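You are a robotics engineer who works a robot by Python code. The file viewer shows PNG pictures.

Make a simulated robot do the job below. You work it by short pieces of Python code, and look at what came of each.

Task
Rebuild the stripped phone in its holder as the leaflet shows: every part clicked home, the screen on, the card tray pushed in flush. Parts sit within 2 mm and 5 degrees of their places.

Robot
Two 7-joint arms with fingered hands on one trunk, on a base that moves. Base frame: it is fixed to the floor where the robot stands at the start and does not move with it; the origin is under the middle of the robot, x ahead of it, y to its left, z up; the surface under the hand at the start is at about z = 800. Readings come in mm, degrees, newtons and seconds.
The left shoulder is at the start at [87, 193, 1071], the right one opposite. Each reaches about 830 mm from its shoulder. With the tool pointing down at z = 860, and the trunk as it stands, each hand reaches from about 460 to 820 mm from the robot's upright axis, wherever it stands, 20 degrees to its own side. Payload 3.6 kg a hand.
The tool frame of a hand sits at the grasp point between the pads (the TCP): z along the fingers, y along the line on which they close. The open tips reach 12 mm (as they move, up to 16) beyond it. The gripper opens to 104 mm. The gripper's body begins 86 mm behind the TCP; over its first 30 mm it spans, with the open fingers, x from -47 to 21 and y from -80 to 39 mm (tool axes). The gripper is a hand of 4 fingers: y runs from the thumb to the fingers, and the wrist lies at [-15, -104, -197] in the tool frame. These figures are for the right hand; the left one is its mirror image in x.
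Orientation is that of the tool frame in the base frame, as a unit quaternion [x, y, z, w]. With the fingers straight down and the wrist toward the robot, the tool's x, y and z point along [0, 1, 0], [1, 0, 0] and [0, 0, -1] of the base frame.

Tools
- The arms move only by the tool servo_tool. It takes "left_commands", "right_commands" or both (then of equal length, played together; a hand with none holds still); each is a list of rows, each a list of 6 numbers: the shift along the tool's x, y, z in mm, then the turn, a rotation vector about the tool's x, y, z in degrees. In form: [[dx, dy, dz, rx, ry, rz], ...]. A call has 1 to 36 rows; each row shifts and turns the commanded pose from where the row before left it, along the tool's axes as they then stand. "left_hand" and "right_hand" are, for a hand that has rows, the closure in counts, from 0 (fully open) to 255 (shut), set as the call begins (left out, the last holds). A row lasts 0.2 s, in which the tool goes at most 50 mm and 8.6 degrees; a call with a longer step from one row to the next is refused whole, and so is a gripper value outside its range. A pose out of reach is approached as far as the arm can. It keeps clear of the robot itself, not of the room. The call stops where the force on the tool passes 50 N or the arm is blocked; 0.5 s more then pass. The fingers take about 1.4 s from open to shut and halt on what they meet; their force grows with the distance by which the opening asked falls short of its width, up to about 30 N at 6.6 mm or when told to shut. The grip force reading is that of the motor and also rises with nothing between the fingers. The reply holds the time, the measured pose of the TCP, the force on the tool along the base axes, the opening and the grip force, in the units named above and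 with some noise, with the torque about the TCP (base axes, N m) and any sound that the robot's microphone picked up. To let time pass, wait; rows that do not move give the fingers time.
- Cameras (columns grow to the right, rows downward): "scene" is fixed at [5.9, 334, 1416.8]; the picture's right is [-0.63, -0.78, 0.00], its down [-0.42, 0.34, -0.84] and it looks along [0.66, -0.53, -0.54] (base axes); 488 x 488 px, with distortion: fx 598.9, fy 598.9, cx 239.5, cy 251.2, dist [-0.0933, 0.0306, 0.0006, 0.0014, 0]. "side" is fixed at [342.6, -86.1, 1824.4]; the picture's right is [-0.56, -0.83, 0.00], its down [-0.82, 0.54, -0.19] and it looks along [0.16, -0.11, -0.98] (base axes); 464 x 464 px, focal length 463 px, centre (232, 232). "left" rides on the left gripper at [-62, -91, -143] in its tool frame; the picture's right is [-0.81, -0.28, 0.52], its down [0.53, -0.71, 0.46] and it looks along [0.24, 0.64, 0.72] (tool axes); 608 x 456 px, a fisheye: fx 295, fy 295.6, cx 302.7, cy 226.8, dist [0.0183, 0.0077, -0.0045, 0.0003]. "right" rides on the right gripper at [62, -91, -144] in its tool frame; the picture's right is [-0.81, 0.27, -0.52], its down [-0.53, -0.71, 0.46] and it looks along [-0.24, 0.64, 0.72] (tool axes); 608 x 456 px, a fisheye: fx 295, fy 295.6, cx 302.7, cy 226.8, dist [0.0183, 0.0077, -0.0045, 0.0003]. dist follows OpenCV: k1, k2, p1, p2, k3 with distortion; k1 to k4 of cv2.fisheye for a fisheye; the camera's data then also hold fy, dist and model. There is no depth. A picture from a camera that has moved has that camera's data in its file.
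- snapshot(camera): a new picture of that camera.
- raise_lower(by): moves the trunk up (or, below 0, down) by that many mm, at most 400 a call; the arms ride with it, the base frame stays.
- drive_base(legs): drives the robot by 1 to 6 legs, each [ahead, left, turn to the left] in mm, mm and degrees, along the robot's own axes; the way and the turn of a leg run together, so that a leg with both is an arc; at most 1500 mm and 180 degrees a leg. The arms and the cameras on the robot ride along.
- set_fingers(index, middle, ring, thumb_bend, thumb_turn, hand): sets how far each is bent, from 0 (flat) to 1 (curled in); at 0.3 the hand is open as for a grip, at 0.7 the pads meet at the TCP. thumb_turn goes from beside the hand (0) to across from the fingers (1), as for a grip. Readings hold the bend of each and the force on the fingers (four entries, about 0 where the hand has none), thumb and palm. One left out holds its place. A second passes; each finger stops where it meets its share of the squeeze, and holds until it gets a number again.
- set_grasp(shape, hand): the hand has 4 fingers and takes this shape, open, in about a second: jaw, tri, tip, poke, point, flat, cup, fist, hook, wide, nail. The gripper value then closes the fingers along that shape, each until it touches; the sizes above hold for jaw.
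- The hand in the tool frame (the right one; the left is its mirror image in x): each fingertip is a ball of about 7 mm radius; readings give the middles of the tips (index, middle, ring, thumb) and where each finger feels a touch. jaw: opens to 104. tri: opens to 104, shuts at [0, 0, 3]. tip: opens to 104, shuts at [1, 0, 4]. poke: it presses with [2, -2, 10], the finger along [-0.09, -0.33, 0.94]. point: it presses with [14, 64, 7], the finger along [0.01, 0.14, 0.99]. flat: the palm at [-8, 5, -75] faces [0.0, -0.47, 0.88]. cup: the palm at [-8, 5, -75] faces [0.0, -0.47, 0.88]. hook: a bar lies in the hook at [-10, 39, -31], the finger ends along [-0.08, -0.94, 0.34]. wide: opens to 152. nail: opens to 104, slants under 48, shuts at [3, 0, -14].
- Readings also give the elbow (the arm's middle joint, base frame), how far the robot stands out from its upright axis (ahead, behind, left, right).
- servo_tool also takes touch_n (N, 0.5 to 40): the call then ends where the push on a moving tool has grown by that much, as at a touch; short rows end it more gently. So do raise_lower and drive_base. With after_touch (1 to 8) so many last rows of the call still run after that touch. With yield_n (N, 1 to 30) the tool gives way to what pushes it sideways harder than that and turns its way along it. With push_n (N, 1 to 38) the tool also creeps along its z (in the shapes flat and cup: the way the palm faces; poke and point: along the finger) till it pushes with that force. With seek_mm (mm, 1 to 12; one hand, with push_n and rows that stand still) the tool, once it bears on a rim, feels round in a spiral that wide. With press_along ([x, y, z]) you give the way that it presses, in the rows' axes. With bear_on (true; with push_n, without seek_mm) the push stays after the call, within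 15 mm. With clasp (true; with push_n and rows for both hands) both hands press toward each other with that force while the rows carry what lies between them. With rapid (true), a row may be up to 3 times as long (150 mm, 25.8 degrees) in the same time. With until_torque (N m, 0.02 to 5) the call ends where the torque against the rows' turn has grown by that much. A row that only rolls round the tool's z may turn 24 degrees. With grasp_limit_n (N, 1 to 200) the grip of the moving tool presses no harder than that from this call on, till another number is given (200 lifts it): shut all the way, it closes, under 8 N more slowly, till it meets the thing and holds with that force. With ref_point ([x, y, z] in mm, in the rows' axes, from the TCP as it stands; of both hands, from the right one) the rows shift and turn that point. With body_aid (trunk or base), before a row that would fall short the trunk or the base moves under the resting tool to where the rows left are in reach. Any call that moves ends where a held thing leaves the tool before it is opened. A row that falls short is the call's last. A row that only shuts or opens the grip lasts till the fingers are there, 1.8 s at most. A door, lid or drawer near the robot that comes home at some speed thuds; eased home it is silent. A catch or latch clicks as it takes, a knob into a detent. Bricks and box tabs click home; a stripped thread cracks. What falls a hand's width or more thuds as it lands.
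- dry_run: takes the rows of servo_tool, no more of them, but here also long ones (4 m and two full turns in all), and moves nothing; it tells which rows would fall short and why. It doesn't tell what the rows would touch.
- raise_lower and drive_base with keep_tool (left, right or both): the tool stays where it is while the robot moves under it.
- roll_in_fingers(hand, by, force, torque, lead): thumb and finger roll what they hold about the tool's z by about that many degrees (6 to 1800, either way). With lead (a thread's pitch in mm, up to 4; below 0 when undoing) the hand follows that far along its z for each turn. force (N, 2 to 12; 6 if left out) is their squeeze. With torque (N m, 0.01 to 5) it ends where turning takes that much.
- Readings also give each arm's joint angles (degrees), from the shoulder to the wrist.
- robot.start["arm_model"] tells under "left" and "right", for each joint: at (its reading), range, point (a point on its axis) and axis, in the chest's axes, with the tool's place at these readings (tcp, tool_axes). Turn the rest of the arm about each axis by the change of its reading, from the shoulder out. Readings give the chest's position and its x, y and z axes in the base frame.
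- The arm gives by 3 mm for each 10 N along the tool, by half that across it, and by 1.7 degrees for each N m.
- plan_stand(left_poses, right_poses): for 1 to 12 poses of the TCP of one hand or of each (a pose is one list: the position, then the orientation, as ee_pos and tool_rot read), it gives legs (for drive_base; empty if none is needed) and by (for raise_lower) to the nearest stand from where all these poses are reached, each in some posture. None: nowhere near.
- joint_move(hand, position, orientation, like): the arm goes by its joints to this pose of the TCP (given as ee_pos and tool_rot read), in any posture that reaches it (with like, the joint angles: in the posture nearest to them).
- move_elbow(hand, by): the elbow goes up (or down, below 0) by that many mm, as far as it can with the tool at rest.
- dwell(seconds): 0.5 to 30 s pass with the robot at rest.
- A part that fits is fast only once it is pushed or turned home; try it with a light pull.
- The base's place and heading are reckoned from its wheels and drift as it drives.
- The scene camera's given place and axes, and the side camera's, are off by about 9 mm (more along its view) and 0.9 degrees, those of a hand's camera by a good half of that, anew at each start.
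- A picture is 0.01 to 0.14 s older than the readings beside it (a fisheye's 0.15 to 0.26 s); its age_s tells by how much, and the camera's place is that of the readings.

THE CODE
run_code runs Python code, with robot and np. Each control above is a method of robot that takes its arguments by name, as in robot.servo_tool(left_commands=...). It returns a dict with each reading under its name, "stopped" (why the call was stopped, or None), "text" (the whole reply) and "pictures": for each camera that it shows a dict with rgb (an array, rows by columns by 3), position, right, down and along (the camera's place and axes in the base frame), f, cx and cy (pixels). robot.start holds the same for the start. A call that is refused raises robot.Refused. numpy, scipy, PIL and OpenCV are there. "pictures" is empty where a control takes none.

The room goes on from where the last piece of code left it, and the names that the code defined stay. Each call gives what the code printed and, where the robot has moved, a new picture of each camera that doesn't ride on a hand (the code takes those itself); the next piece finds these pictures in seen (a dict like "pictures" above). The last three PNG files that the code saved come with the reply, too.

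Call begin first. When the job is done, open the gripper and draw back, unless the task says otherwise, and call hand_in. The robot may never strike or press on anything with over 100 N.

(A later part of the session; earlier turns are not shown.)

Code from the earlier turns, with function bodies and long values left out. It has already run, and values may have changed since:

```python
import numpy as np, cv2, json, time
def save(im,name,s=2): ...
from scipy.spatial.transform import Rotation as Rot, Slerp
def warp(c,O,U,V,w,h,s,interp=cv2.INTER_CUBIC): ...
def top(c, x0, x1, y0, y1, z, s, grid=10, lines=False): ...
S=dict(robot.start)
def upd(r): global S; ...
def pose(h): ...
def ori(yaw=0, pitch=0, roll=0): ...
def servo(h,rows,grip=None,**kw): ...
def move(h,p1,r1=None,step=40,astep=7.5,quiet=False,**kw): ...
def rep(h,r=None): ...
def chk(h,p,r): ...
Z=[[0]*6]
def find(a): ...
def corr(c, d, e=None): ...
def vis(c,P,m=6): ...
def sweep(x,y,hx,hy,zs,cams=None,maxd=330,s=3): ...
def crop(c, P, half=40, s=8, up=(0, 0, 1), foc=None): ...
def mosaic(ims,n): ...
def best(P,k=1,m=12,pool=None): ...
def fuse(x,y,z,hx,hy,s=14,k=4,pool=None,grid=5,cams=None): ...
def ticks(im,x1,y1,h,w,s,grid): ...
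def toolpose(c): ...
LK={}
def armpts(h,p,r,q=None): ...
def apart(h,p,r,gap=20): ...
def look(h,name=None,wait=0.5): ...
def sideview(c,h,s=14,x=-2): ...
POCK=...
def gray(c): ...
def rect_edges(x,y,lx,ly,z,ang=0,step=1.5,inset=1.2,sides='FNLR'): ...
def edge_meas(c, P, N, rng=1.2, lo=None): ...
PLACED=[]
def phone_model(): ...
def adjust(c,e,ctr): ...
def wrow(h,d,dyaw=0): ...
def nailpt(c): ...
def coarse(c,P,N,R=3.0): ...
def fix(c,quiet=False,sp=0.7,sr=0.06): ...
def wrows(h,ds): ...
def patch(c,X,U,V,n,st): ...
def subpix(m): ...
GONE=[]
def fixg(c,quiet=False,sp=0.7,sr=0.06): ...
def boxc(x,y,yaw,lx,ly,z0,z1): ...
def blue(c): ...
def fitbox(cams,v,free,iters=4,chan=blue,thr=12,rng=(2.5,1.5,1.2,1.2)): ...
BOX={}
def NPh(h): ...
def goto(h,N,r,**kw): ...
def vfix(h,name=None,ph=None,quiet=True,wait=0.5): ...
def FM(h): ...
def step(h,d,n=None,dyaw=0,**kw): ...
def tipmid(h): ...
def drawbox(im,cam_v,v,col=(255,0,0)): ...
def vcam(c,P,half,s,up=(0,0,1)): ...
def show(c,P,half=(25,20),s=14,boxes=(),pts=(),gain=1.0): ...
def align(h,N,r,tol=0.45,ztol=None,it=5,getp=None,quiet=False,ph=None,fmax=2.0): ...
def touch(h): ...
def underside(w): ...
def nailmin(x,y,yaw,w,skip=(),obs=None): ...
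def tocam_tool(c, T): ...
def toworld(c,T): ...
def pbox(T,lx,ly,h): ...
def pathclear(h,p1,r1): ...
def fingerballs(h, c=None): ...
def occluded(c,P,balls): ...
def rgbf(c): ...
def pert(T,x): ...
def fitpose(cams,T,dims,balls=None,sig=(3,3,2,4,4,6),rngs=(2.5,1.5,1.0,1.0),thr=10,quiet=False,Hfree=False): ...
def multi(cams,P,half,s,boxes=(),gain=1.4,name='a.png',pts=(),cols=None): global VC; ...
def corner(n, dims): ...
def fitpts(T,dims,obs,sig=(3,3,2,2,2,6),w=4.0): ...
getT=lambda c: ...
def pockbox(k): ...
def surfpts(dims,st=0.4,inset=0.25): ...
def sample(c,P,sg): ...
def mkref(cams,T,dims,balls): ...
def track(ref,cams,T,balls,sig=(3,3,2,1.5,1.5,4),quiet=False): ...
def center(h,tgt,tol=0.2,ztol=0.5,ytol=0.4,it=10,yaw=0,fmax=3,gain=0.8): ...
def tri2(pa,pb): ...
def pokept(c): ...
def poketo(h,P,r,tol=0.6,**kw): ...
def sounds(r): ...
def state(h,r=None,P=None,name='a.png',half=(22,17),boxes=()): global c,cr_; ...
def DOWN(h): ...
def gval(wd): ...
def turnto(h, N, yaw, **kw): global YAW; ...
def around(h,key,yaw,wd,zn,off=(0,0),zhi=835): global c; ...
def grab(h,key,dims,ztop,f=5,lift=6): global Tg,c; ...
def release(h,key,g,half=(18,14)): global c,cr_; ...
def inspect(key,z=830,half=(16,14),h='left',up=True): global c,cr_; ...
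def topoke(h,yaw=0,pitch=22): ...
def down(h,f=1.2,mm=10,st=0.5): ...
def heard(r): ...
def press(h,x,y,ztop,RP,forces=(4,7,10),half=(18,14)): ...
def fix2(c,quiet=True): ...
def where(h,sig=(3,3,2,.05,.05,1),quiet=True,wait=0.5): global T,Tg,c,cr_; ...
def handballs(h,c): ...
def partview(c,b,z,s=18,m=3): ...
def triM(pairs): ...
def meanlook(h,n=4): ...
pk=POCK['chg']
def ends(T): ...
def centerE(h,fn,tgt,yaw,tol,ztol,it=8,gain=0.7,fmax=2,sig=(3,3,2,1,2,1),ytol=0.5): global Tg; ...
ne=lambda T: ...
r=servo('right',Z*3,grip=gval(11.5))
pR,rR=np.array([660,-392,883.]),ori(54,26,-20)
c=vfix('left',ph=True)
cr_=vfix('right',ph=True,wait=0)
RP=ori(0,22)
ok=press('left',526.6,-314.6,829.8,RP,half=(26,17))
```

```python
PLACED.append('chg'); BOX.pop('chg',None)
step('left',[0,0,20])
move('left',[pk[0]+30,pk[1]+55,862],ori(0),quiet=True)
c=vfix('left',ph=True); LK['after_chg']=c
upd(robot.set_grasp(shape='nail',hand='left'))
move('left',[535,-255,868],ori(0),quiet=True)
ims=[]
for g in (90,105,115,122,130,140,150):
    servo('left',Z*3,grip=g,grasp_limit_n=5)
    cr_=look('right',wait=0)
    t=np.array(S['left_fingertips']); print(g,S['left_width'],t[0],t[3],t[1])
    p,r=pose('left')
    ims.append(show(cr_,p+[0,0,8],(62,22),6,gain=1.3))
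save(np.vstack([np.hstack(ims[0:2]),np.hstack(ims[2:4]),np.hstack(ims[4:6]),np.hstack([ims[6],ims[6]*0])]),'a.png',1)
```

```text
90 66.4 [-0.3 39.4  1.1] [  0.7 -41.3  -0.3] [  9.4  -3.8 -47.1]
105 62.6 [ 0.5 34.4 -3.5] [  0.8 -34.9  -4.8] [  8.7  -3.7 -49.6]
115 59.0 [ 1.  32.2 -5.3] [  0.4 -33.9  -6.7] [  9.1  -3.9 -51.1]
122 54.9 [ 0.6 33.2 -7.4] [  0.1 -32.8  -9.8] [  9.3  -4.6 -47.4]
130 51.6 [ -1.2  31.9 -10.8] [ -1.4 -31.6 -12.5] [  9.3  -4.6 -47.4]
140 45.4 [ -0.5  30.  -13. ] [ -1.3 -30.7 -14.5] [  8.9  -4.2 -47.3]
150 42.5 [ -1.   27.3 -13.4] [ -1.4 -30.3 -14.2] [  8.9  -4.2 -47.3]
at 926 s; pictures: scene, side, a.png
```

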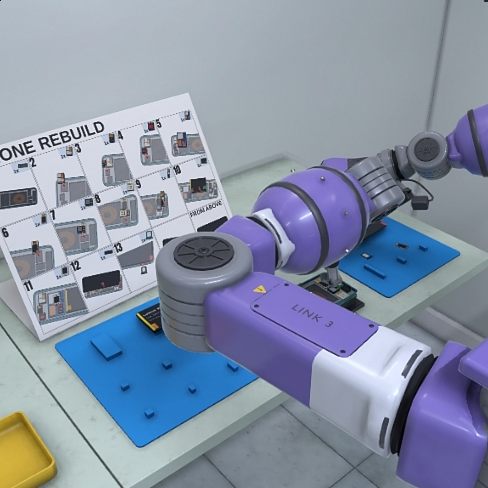

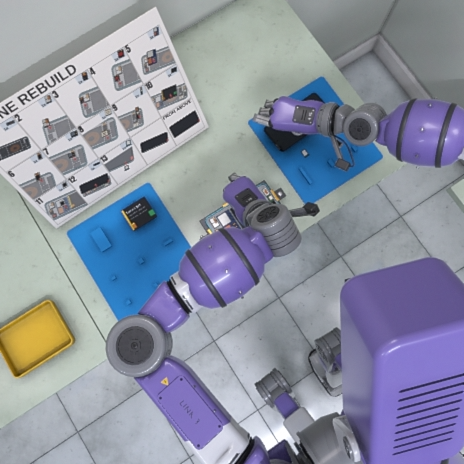

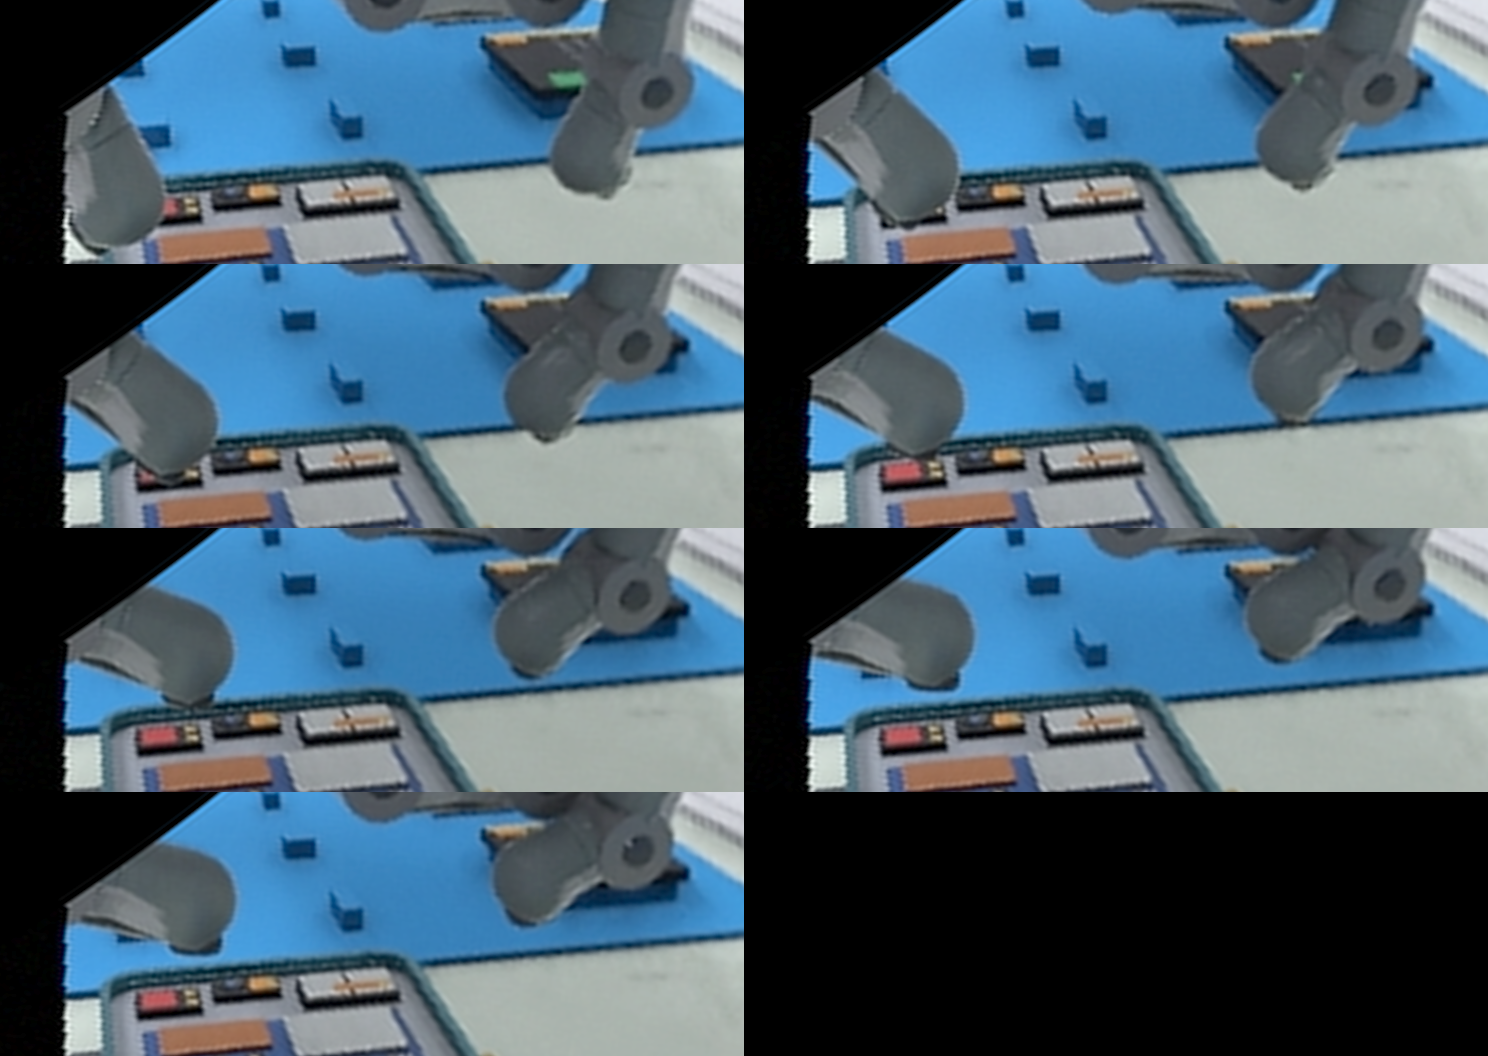

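```python
print(pathclear('left',[548,-275,915],ori(0)))
move('left',[548,-275,915],ori(0),quiet=True)
ims=[];NV={}
for g in (100,112,120,127,134,142):
    servo('left',Z*3,grip=80); servo('left',Z*3,grip=g,grasp_limit_n=5)
    cr_=look('right',wait=0.8); cl=look('left',wait=0)
    t=np.array(S['left_fingertips']); print(g,S['left_width'],t[0],t[3])
    p,r=cl['tp'],cl['tr']; NV[g]=(cr_,cl,t)
    im=warp(cr_,p+r.apply([-1,-50,-25]),r.apply([0,1,0]),r.apply([0,0,1]),100,40,8).copy()
    for yv in(-28,28): cv2.line(im,(int((yv+50)*8),0),(int((yv+50)*8),320),(255,0,0),1)
    cv2.line(im,(0,200),(800,200),(0,255,0),1)
    cv2.putText(im,str(g),(380,30),0,0.8,(255,255,0),2)
    ims.append(im)
print(cr_['position'])
save(np.vstack([np.hstack(ims[0:2]),np.hstack(ims[2:4]),np.hstack(ims[4:6])]),'a.png',1)
```

```text
(54, (162, 852), 'every row is in reach')
100 63.2 [ 0.2 37.7 -1.9] [ -0.4 -39.9  -4.7]
112 58.4 [ 0.4 35.9 -6.1] [ -0.3 -37.2  -7.3]
120 54.6 [-0.1 34.  -7.7] [  0.4 -34.3 -10.1]
127 52.7 [ -0.2  33.5 -11.5] [  0.  -34.6 -12.2]
134 49.8 [ -1.2  31.6 -13.7] [ -0.5 -31.9 -12.8]
142 44.5 [ -1.4  30.  -14. ] [ -0.4 -31.1 -14.6]
[ 491.21 -440.39  948.58]
at 948 s; pictures: scene, side, a.png
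```

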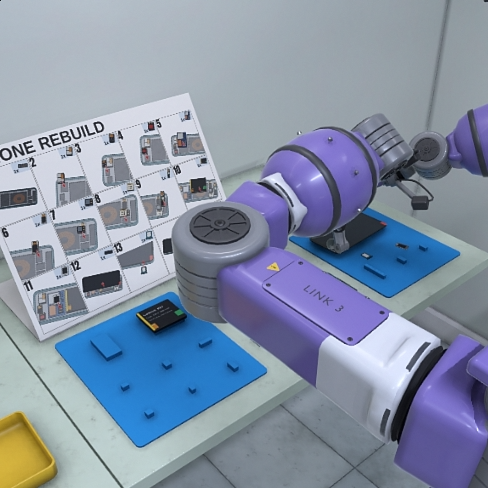

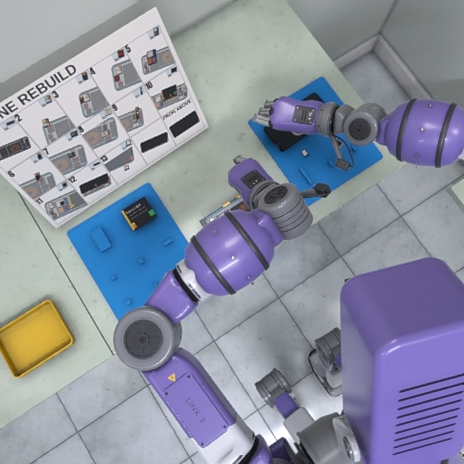

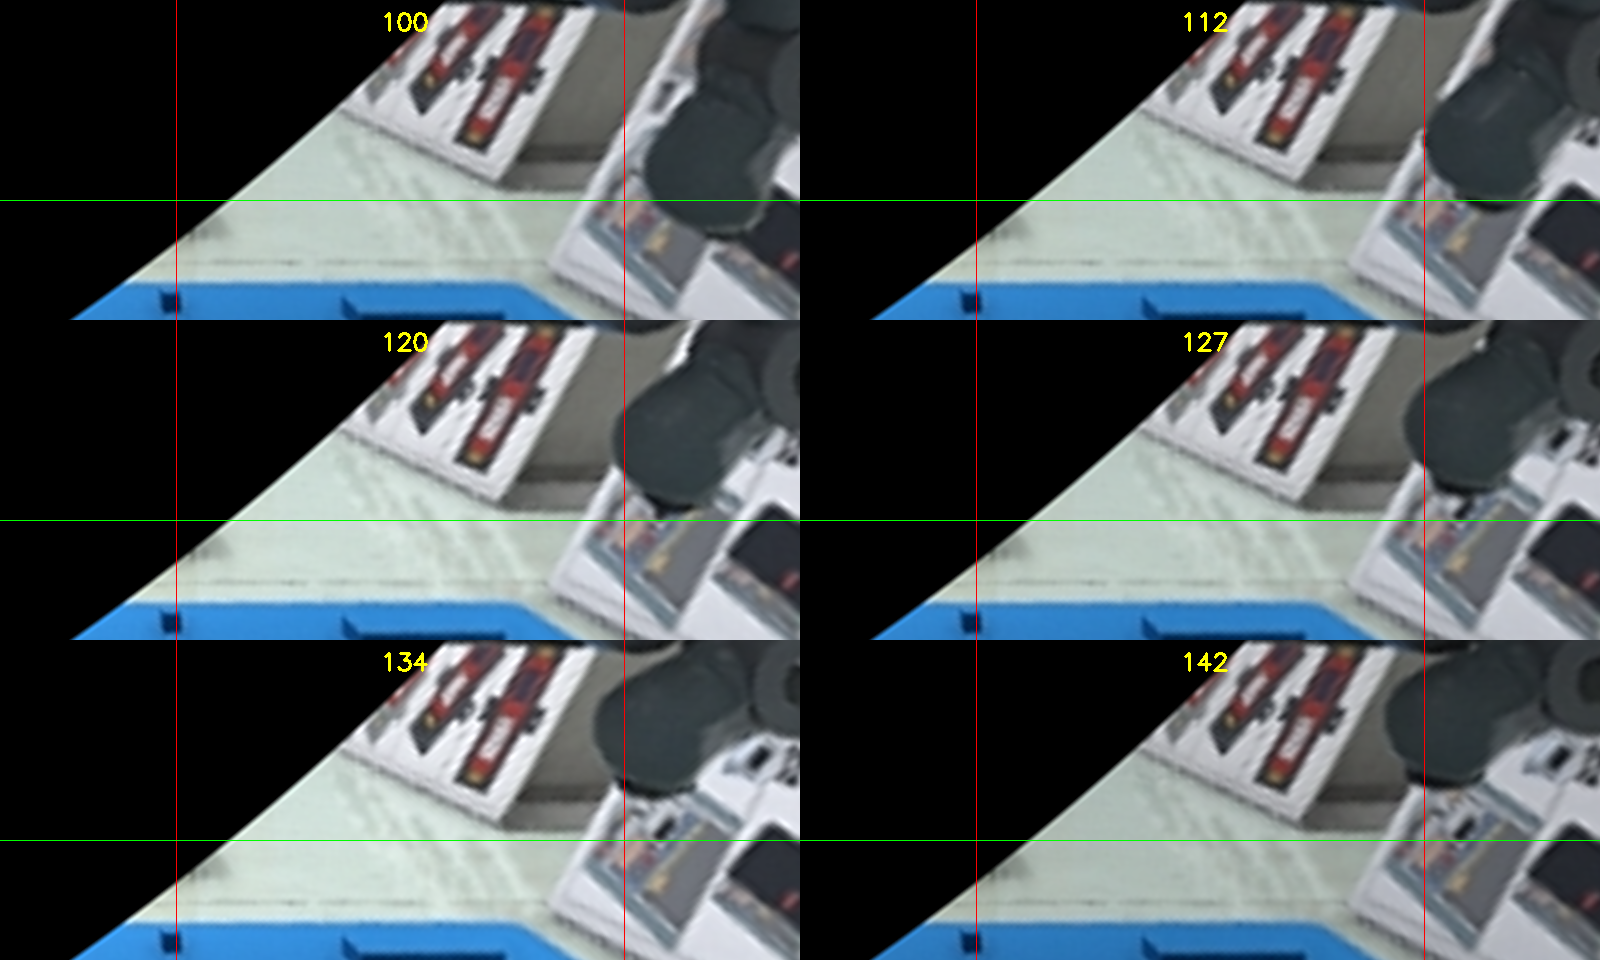

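```python
move('left',[600,-120,900],ori(0),quiet=True)
GONE.append(np.array([659,-51,48]))
print(chk('left',[690,20,875],ori(20)))
move('left',[690,25,875],ori(20),quiet=True)
c1=vfix('left',quiet=False,ph=False); print(c1['position'])
move('left',[660,-50,880],ori(-40),quiet=True)
c2=vfix('left',quiet=False,ph=False); print(c2['position'])
move('left',[640,10,880],ori(0),quiet=True)
c3=vfix('left',quiet=False,ph=False); print(c3['position'])
save(np.hstack([top(x,620,700,-92,-12,815.8,6.5) for x in (c1,c2,c3)]),'a.png',1)
```

```text
(25, 861)
fixg left [ 0.16  0.45  0.26  0.02 -0.    0.02] n 44 med px 0.14
[ 632.71  -59.07 1017.83]
fixg left [ 0.26 -0.49 -0.08 -0.04  0.16  0.06] n 43 med px 0.15
[ 558.43  -42.21 1026.73]
fixg left [-0.29 -0.28  0.07  0.   -0.    0.13] n 54 med px 0.11
[ 556.13  -53.74 1019.8 ]
at 956 s; pictures: scene, side, a.png
```

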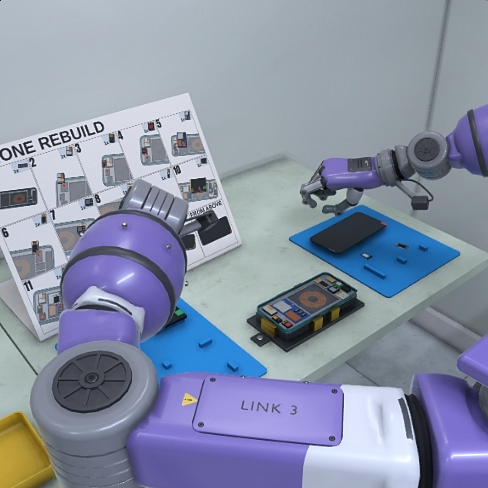

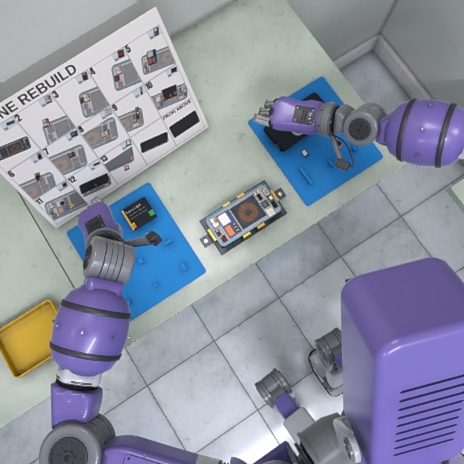

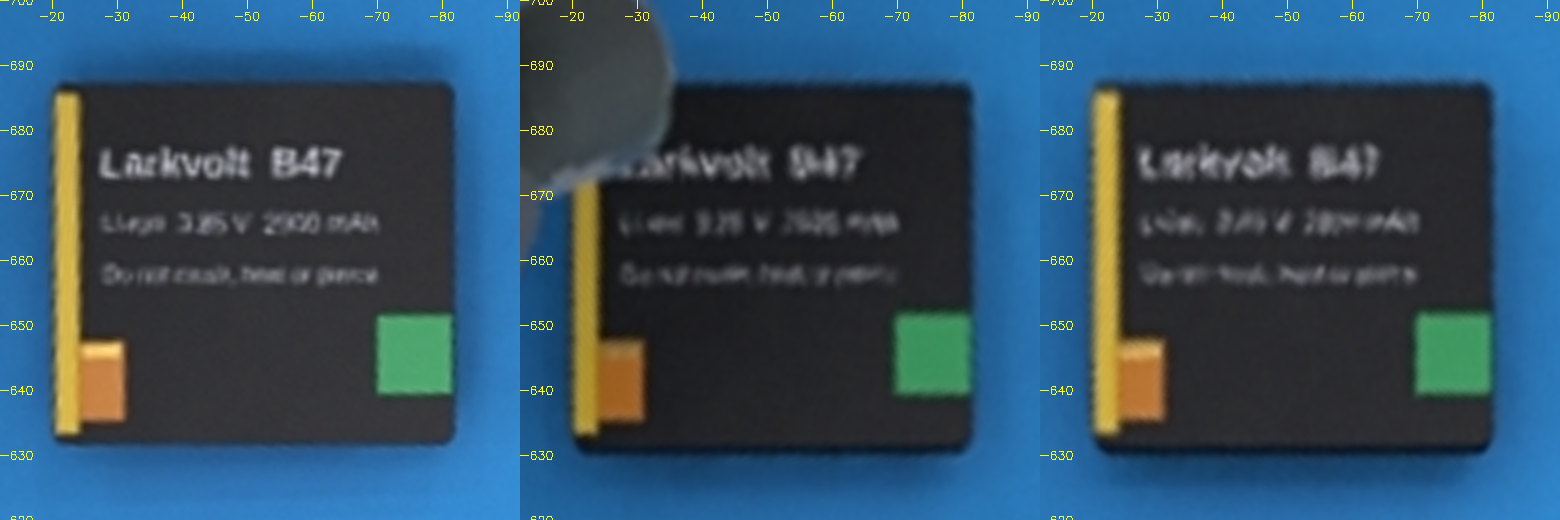

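```python
v,e,n=fitbox([c1,c3],[659.55,-50.95,0,56,62,811.3,815.8],[0,1,2,3,4]); print(v,e,n)
BOX['bat']=np.array([v[0],v[1],v[2],56,62,811.3,815.8]); b=BOX['bat']; LK['bat_top']=c1
servo('left',Z*3,grip=80); servo('left',Z*4,grip=125,grasp_limit_n=5)
print(S['left_width'],S['left_fingertips'])
def tipc(c):
    t=np.array(S[c['cam']+'_fingertips']); return c['tp']+c['tr'].apply((t[0]+t[3])/2)
rB=ori(b[2])
print(chk('left',[b[0],b[1],808],rB))
move('left',[b[0],b[1],830],rB,quiet=True)
c=align('left',[b[0],b[1],829],rB,tol=0.5,ztol=1,it=4,getp=tipc,ph=False)
t=np.array(S['left_fingertips']); pts=[c['tp']+c['tr'].apply(t[i]) for i in(0,3)]
save(show(c,[b[0],b[1],816],(50,38),9,[(boxc(*b),(255,0,0))],pts=pts,gain=1.5),'a.png',1)
```

```text
[659.53 -51.01   0.05  55.68  61.64 811.3  815.8 ] 0.20447945409941393 315
52.9 [[0.4, 33.2, -10.0], [9.0, -4.3, -47.2], [25.2, -7.4, -56.1], [0.4, -34.0, -10.8]]
(19, 794)
align left 4 at [659.76 -51.44 828.72] err [-0.23  0.42  0.28] ypr [-0.02 -0.18 -0.14] F [-0.05  0.    0.38]
at 967 s; pictures: scene, side, a.png
```

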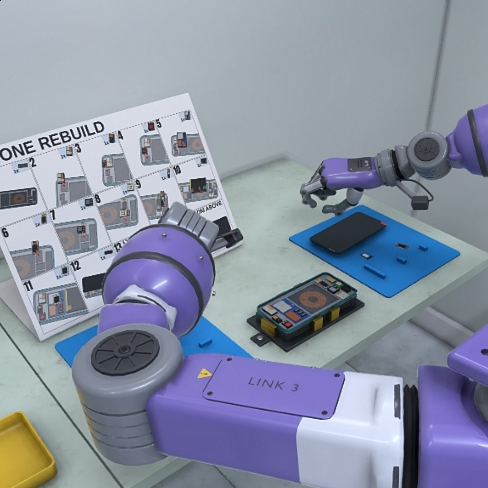

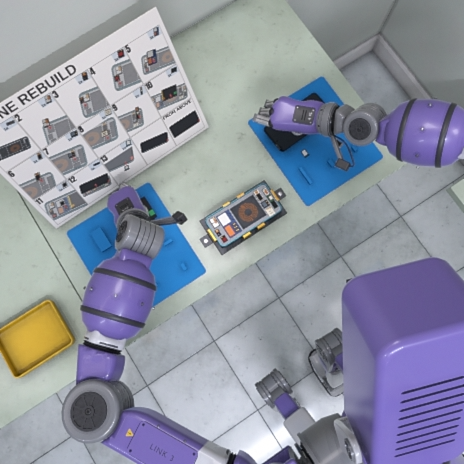

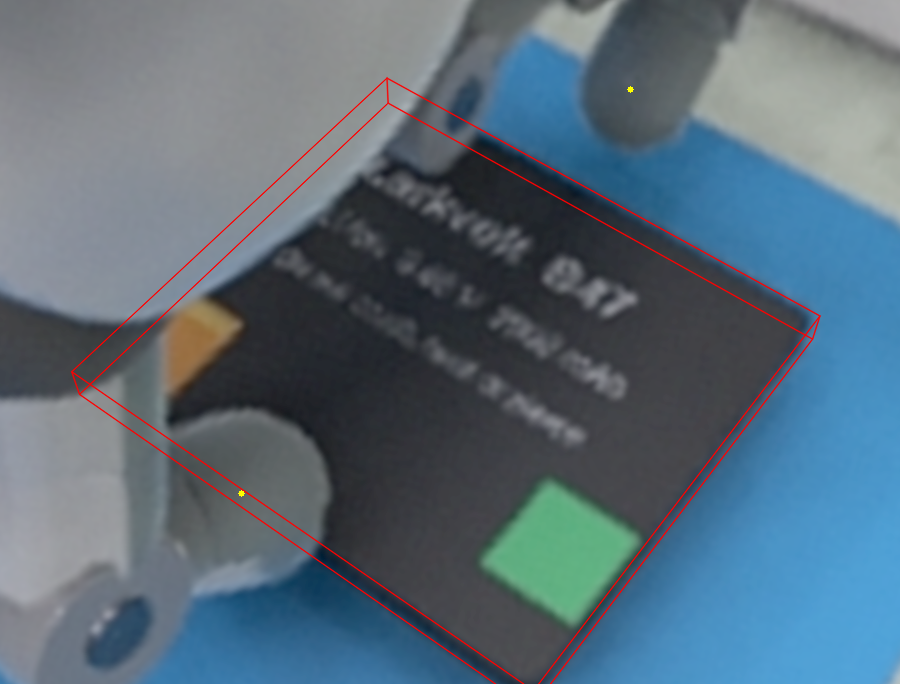

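```python
r=step('left',[-0.2,0.3,-3.5],n=4,touch_n=1.5); print(r['stopped'])
c=align('left',[b[0],b[1],825],rB,tol=0.45,ztol=1,it=3,getp=tipc,ph=False)
r=step('left',[0,0,820.2-tipc(c)[2]],n=10,touch_n=1.5); print(r['stopped'])
c=vfix('left',ph=False); print(tipc(c),FM('left'),S['left_finger forces'],touch('left'),S['left_width'],S['left_fingertips'])
t=np.array(S['left_fingertips']); pts=[c['tp']+c['tr'].apply(t[i]) for i in(0,3)]
save(np.hstack([show(c,P,(20,18),18,[(boxc(*b),(255,0,0))],pts=pts,gain=1.5) for P in pts]),'a.png',1)
```

```text
None
align left 0 at [659.69 -51.45 824.92] err [-0.16  0.44  0.08] ypr [-0.04 -0.2  -0.13] F [0.14 0.07 0.34]
None
[658.94 -50.89 820.39] [ 0.09  0.15 -0.02] [0.1, 0.0, 0.0, 0.1, 0.0, 0.0] [] 52.8 [[0.4, 33.2, -10.0], [9.0, -4.3, -47.2], [25.2, -7.4, -56.1], [0.4, -34.0, -10.8]]
at 971 s; pictures: scene, side, a.png
```

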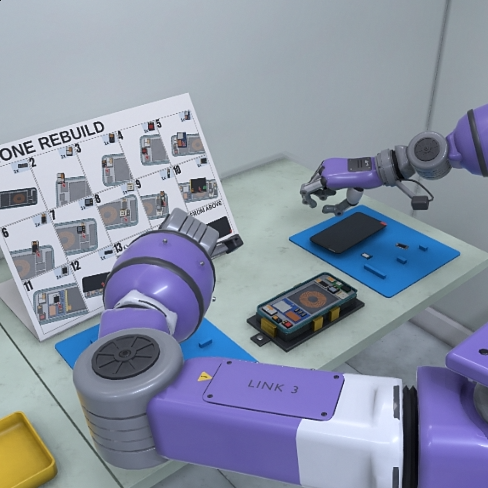

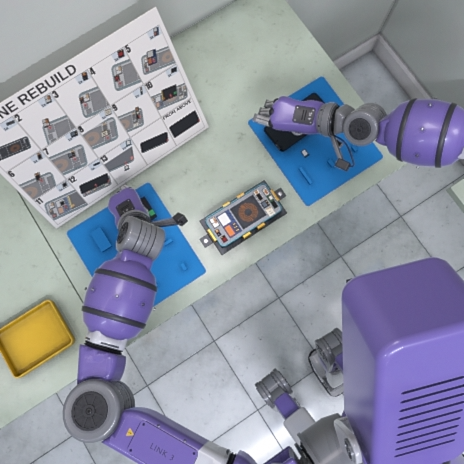

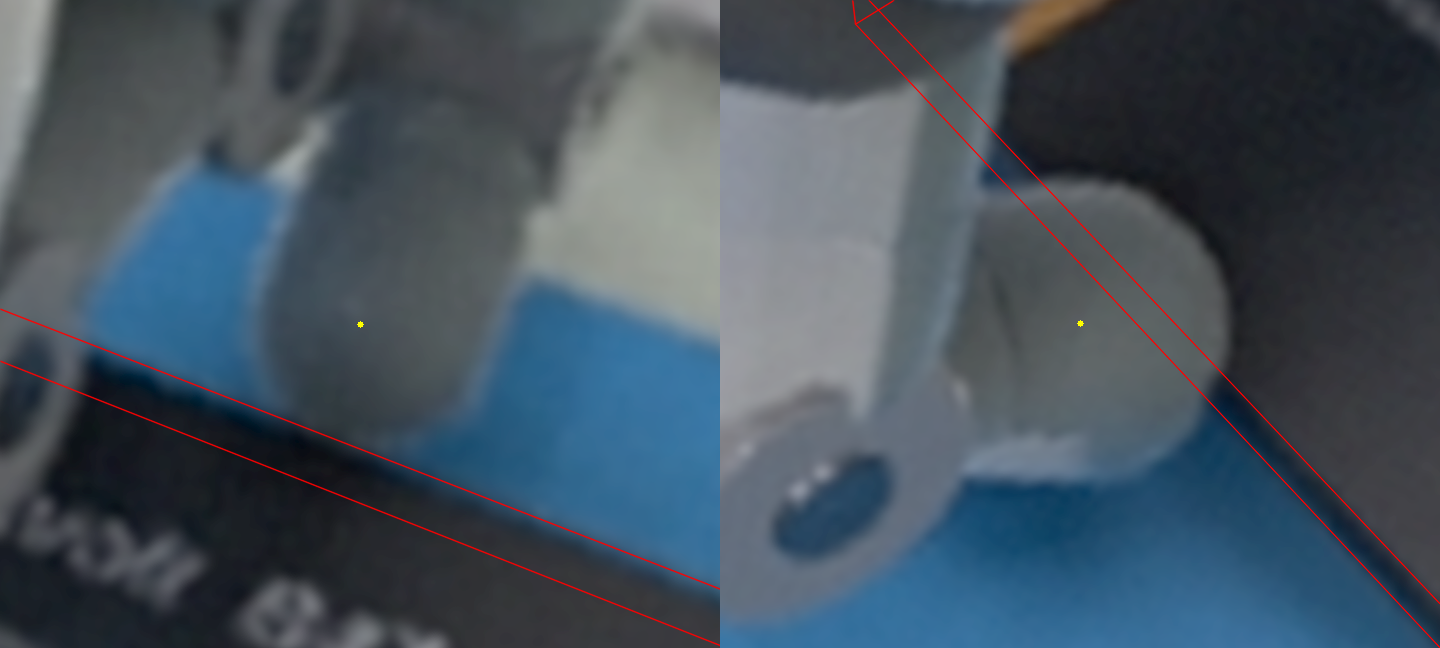

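```python
r=step('left',[0.4,0,-1.5],n=5,touch_n=1.0); print(r['stopped'])
c=vfix('left',ph=False); print(tipc(c),FM('left'),S['left_finger forces'],touch('left'))
r=servo('left',Z*4,grip=255,grasp_limit_n=5); rep('left')
c=vfix('left',ph=False); print(tipc(c),FM('left'),S['left_finger forces'],touch('left'),S['left_width'],S['left_fingertips'])
t=np.array(S['left_fingertips']); pts=[c['tp']+c['tr'].apply(t[i]) for i in(0,3)]
print([c['tp']+c['tr'].apply(x) for x in np.array([eval(touch('left')[0].split(':')[1].replace('-, ','None,').replace(' -]','None]'))[i] for i in(0,3)])] if touch('left') else None)
save(show(c,[b[0],b[1],816],(50,38),9,[(boxc(*b),(255,0,0))],pts=pts,gain=1.5),'a.png',1)
```

```text
None
[659.62 -51.61 819.56] [0.   0.19 0.32] [0.1, 0.0, 0.0, 0.1, 0.5, 0.1] ['left_touch: [-, -, -, [-0.6, -28.8, -7.1]]']
left t 973.9 p [659.8 -51.4 809.7] ypr [-0.2 -0.2 -0.2] F [0.2, 0.2, 1.7] w 51.7 g 5.2 stop None 
[659.07 -52.49 821.87] [0.24 0.23 1.02] [3.6, 0.0, 0.0, 0.1, 3.3, 0.0] ['left_touch: [[3.4, 26.7, -5.7], -, -, [-0.2, -28.4, -5.4]]'] 51.7 [[-1.3, 31.2, -13.2], [9.1, -2.6, -57.1], [24.1, -6.5, -63.7], [0.5, -33.1, -11.4]]
[array([686.7 , -48.72, 815.15]), array([631.59, -52.28, 815.08])]
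at 974 s; pictures: scene, side, a.png
```

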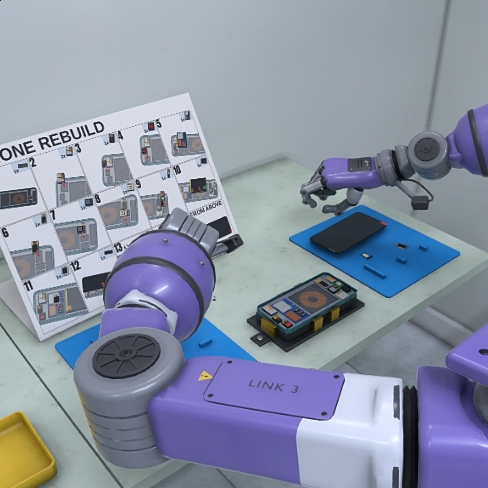

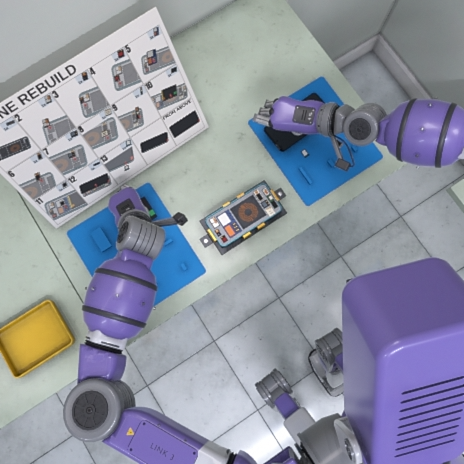

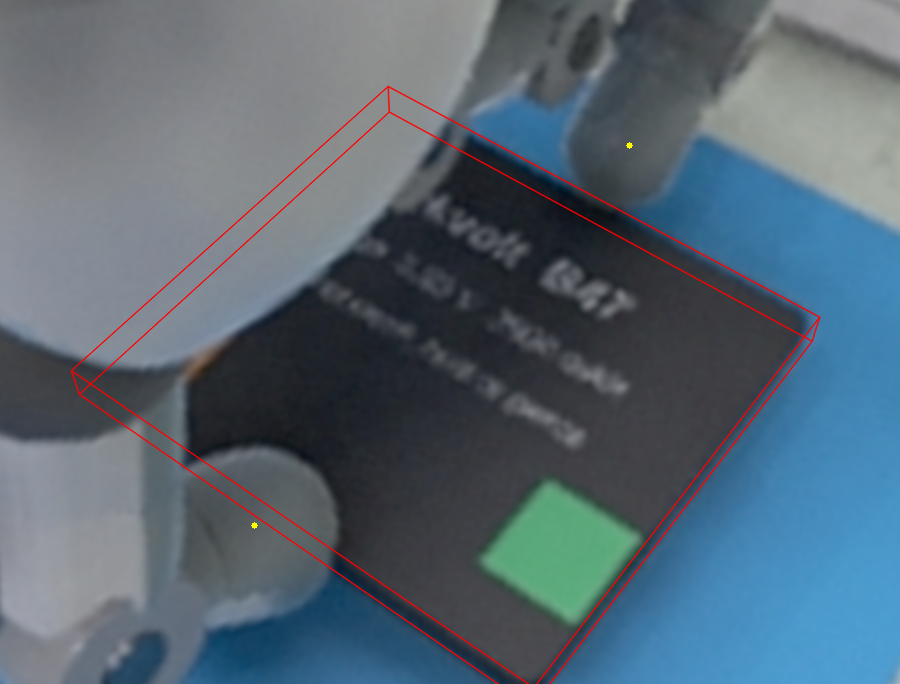

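```python
DB=(55.9,61.9,4.5)
T0=(np.array([b[0],b[1],815.8]),Rot.from_euler('z',b[2],degrees=True))
Tg=tocam_tool(c,T0); REF=mkref([c],T0,DB,fingerballs('left',c)); c0=c
F0=FM('left')
r=step('left',[0,0,5],n=5); c=vfix('left',ph=False); print(S['left_width'],S['left_finger forces'],touch('left'),sounds(r),FM('left'))
T=track(REF,[c],toworld(c,Tg),fingerballs('left',c),sig=(1,1,1,5,5,3)); ca=c
upd(robot.dwell(seconds=6)); c=vfix('left',ph=False); print(S['left_width'],S['left_finger forces'],touch('left'),FM('left'))
T=track(REF,[c],toworld(c,Tg),fingerballs('left',c),sig=(1,1,1,5,5,3))
multi([ca,c],T[0],(50,38),7.9,[(pbox(toworld(c,Tg),*DB),(255,0,0))],gain=1.5)
```

```text
51.3 [3.0, 0.1, 0.1, 0.0, 3.2, 0.0] ['left_touch: [[4.2, 27.1, -5.5], -, -, [3.3, -28.8, -3.0]]'] [] [ 0.29  0.08 -0.3 ]
track [660.41 -50.72 817.79] ypr [-0.29 -1.37  2.33] dx [-0.47  0.07 -0.84  2.34 -1.31 -0.33] ncc [0.99]
51.3 [3.4, 0.0, 0.1, 0.0, 3.4, 0.0] ['left_touch: [[4.1, 26.7, -6.0], -, -, [2.8, -28.8, -3.0]]'] [ 0.26 -0.09 -0.41]
track [660.49 -51.07 817.81] ypr [ 0.57 -1.05  2.45] dx [-0.33 -0.35 -0.78  2.45 -0.99  0.53] ncc [0.99]
at 983 s; pictures: scene, side, a.png
```

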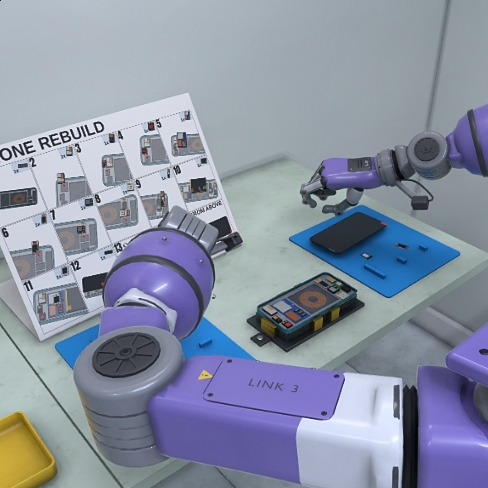

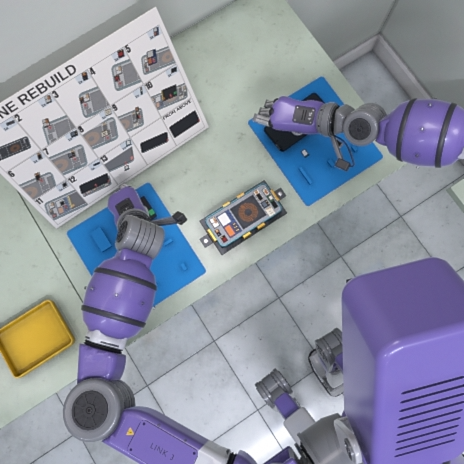

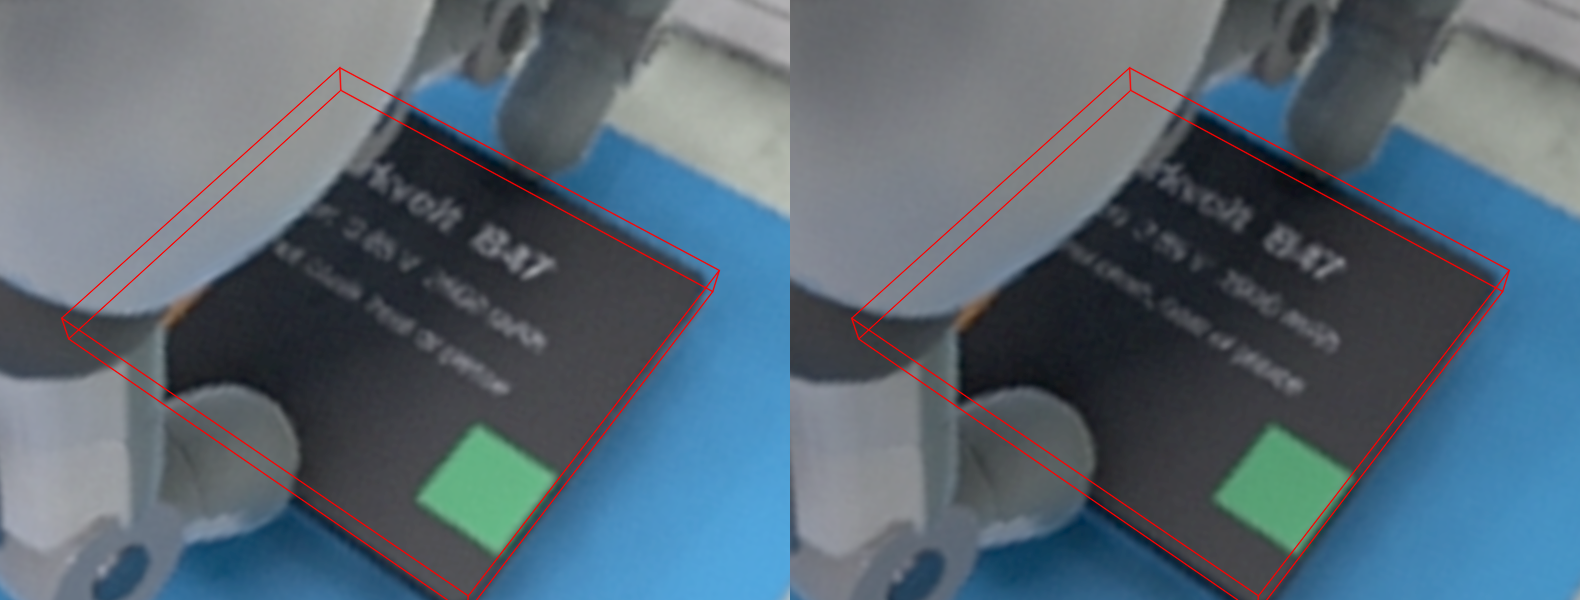

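```python
r=step('left',[0,0,5],n=5); c=vfix('left',ph=False); print(S['left_width'],S['left_finger forces'],touch('left'),sounds(r),FM('left'),nailpt(c))
T=track(REF,[c],toworld(c,Tg),fingerballs('left',c),sig=(1,1,1,8,5,3)); ca=c
upd(robot.dwell(seconds=5)); c=vfix('left',ph=False); print(S['left_width'],S['left_finger forces'],touch('left'),FM('left'))
T=track(REF,[c],T,fingerballs('left',c),sig=(1,1,1,8,5,3))
multi([ca,c],T[0],(50,38),7.9,[(pbox(toworld(c,Tg),*DB),(255,0,0))],gain=1.5)
```

```text
51.3 [3.4, 0.1, 0.1, 0.1, 3.4, 0.0] ['left_touch: [[3.0, 27.5, -6.2], -, -, [3.0, -29.0, -1.9]]'] [] [ 0.31 -0.22  0.14] [660.62 -53.61 825.18]
track [659.75 -50.34 824.38] ypr [ 0.84 -0.79  3.01] dx [-0.41 -0.42 -0.73  3.03 -0.7   0.8 ] ncc [0.99]
49.9 [4.3, 0.1, 0.0, 0.0, 4.3, 0.0] ['left_touch: [[4.5, 25.8, -8.4], -, -, [3.6, -29.6, -4.1]]'] [-0.01  0.66 -0.29]
track [659.66 -50.54 825.11] ypr [ 0.56 -2.07  2.82] dx [-0.09 -0.2   0.73 -0.18 -1.28 -0.29] ncc [0.99]
at 990 s; pictures: scene, side, a.png
```

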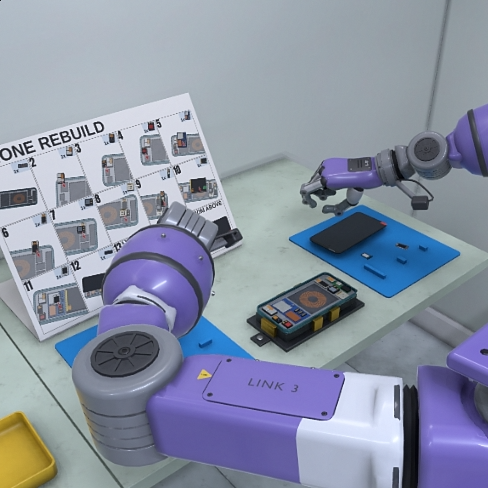

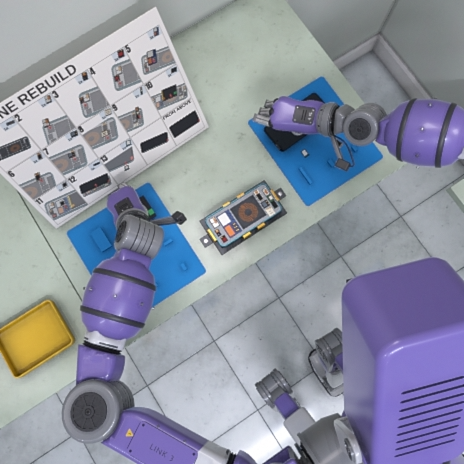

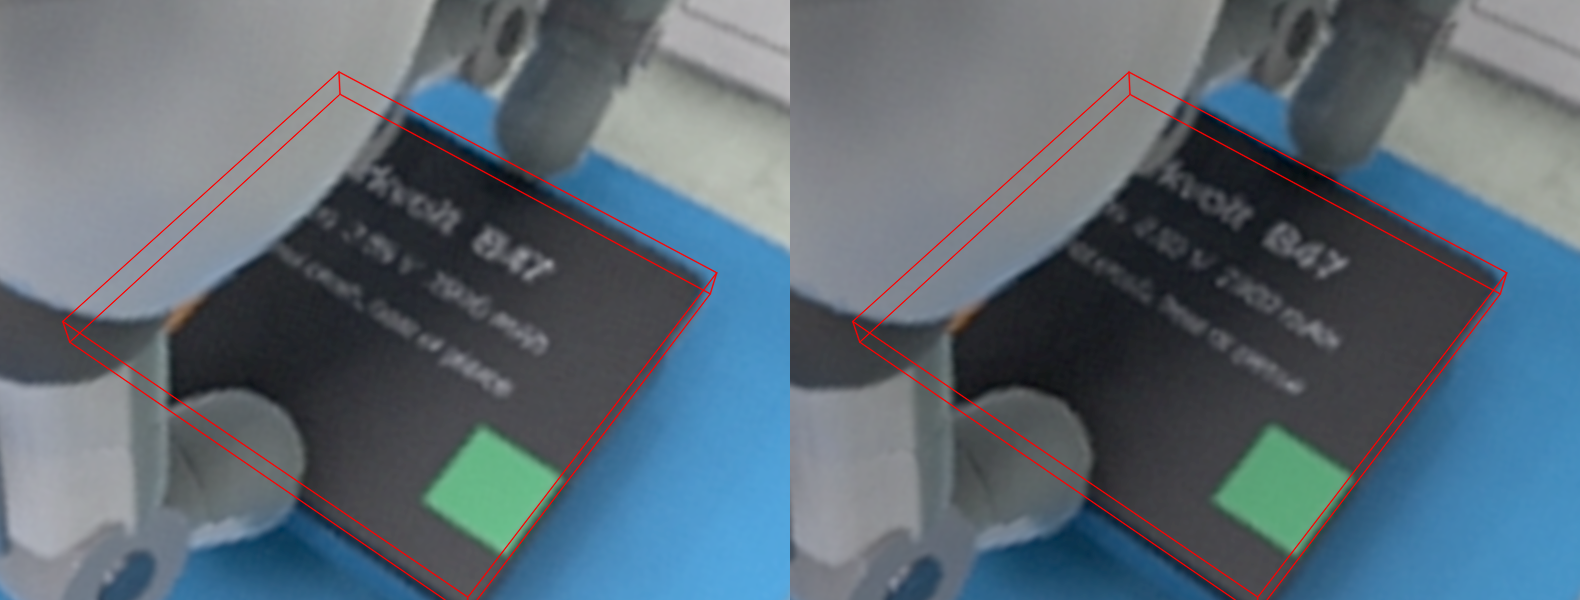

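```python
rows=wrows('left',[[0,0,-2],[3,0,0],[-3,3,0],[0,-3,2],[0,0,-3],[-3,0,0],[3,0,0]])
r=servo('left',rows); upd(robot.dwell(seconds=10))
c=vfix('left',ph=False); print(S['left_width'],S['left_finger forces'],touch('left'),FM('left'),S['left_fingertips'])
T=track(REF,[c],toworld(c,Tg),fingerballs('left',c),sig=(1,1,1,8,5,3))
multi([ca,c],T[0],(50,38),7.9,[(pbox(toworld(c,Tg),*DB),(255,0,0))],gain=1.5)
pO,rO=np.array([655,-372,886.]),ori(54,26,-20)
print(pathclear('right',pO,rO))
```

```text
49.5 [4.4, 0.0, 0.0, 0.0, 4.5, 0.0] ['left_touch: [[4.5, 28.3, -7.4], -, -, [3.0, -28.2, -4.8]]'] [ 0.21  0.21 -0.55] [[-1.2, 31.0, -13.2], [9.1, -2.6, -57.1], [24.5, -4.9, -63.5], [-1.5, -33.0, -13.2]]
track [661.26 -51.14 821.31] ypr [ 1.16 -0.29  3.02] dx [ 0.82 -0.46 -0.1   3.03 -0.19  1.12] ncc [0.99]
(191, (107, 847), 'every row is in reach')
at 1002 s; pictures: scene, side, a.png
```

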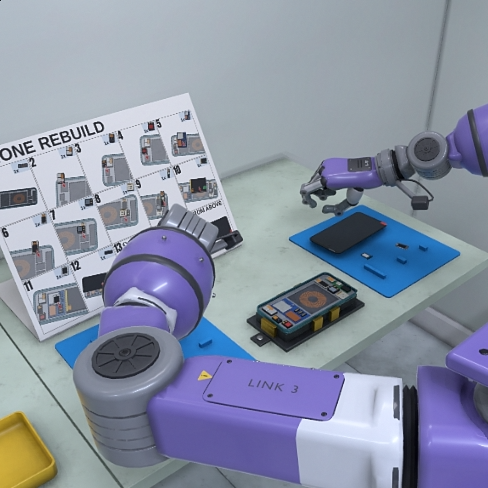

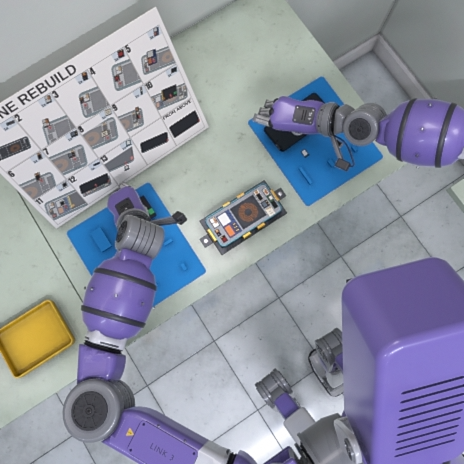

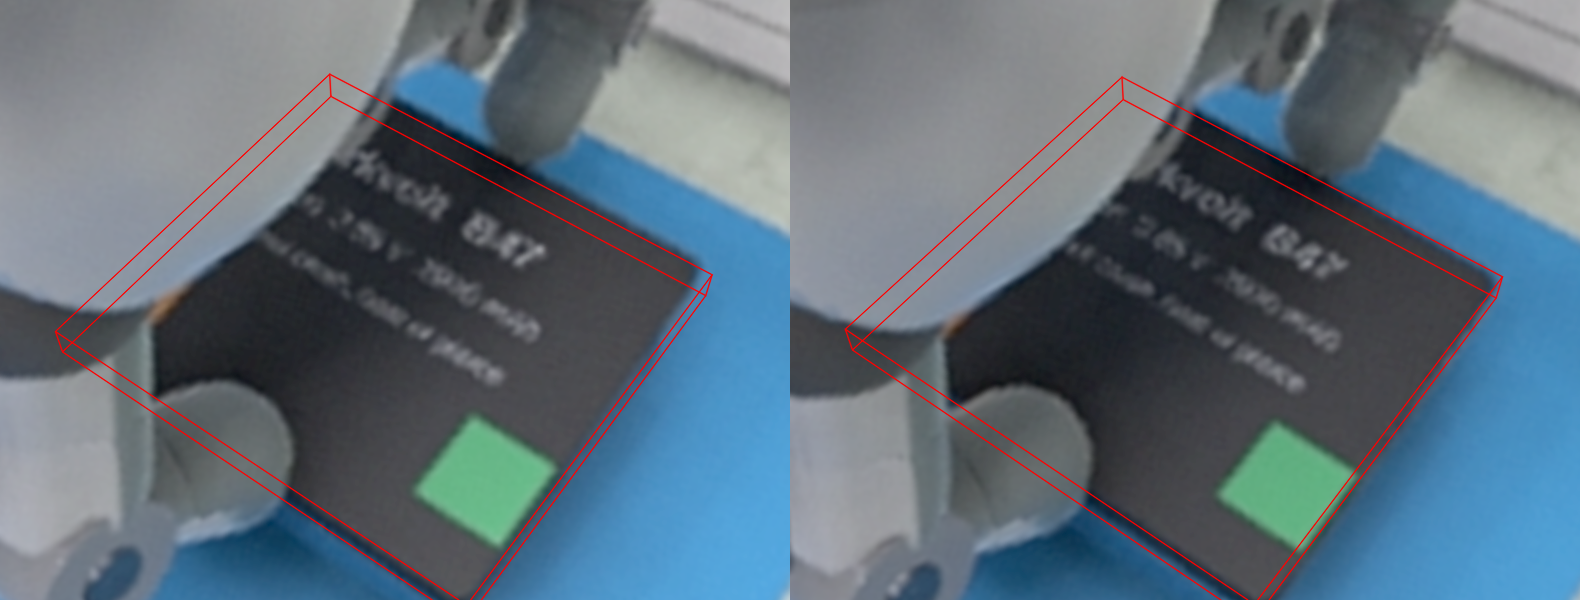

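```python
Tg=tocam_tool(c,T)
move('right',pO+[-8,0,0],rO,quiet=True)
step('left',[0,0,25],n=8)
pk=POCK['bat']; p,r=pose('left'); c=look('left',wait=0); T=toworld(c,Tg)
d=np.array([pk[0],pk[1],846])-T[0]; print(d,pathclear('left',p+d,ori(-1)))
rr=move('left',p+d,ori(-1),step=8)
c=vfix('left',quiet=False); cr_=vfix('right',ph=True,wait=0,quiet=False)
print(S['left_width'],S['left_finger forces'],touch('left'))
T=track(REF,[c],toworld(c,Tg),fingerballs('left',c),sig=(1,1,0.3,1,1,2))
multi([c,cr_],[pk[0],pk[1],838],(48,40),8.3,[(pbox(T,*DB),(255,0,0)),(pockbox('bat'),(0,255,0))],gain=1.5)
```

```text
[-134.85 -206.06   -1.11] (61, (33, 826), 'every row is in reach')
left t 1011.6 p [ 525.9 -257.9  839.5] ypr [-1.   0.3  0.3] F [-0.9, -0.3, 0.0] w 49.0 g 5.4 stop None ["left joints allow a turn about the tool's z of: [170.0, -110.0]"]
fix left [-0.    0.27 -0.24 -0.03 -0.05  0.21] n 26 9 mad 0.054
fix right [ 0.73  0.48 -0.16  0.   -0.29  0.21] n 33 12 mad 0.079
49.0 [4.4, 0.0, 0.0, 0.0, 4.5, 0.0] ['left_touch: [[3.0, 26.2, -8.3], -, -, [3.2, -30.0, -3.1]]']
track [ 524.05 -256.35  845.57] ypr [-1.25 -2.62  5.56] dx [-2.22 -0.68 -0.02  2.13 -1.77 -1.44] ncc [0.84]
at 1012 s; pictures: scene, side, a.png
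```

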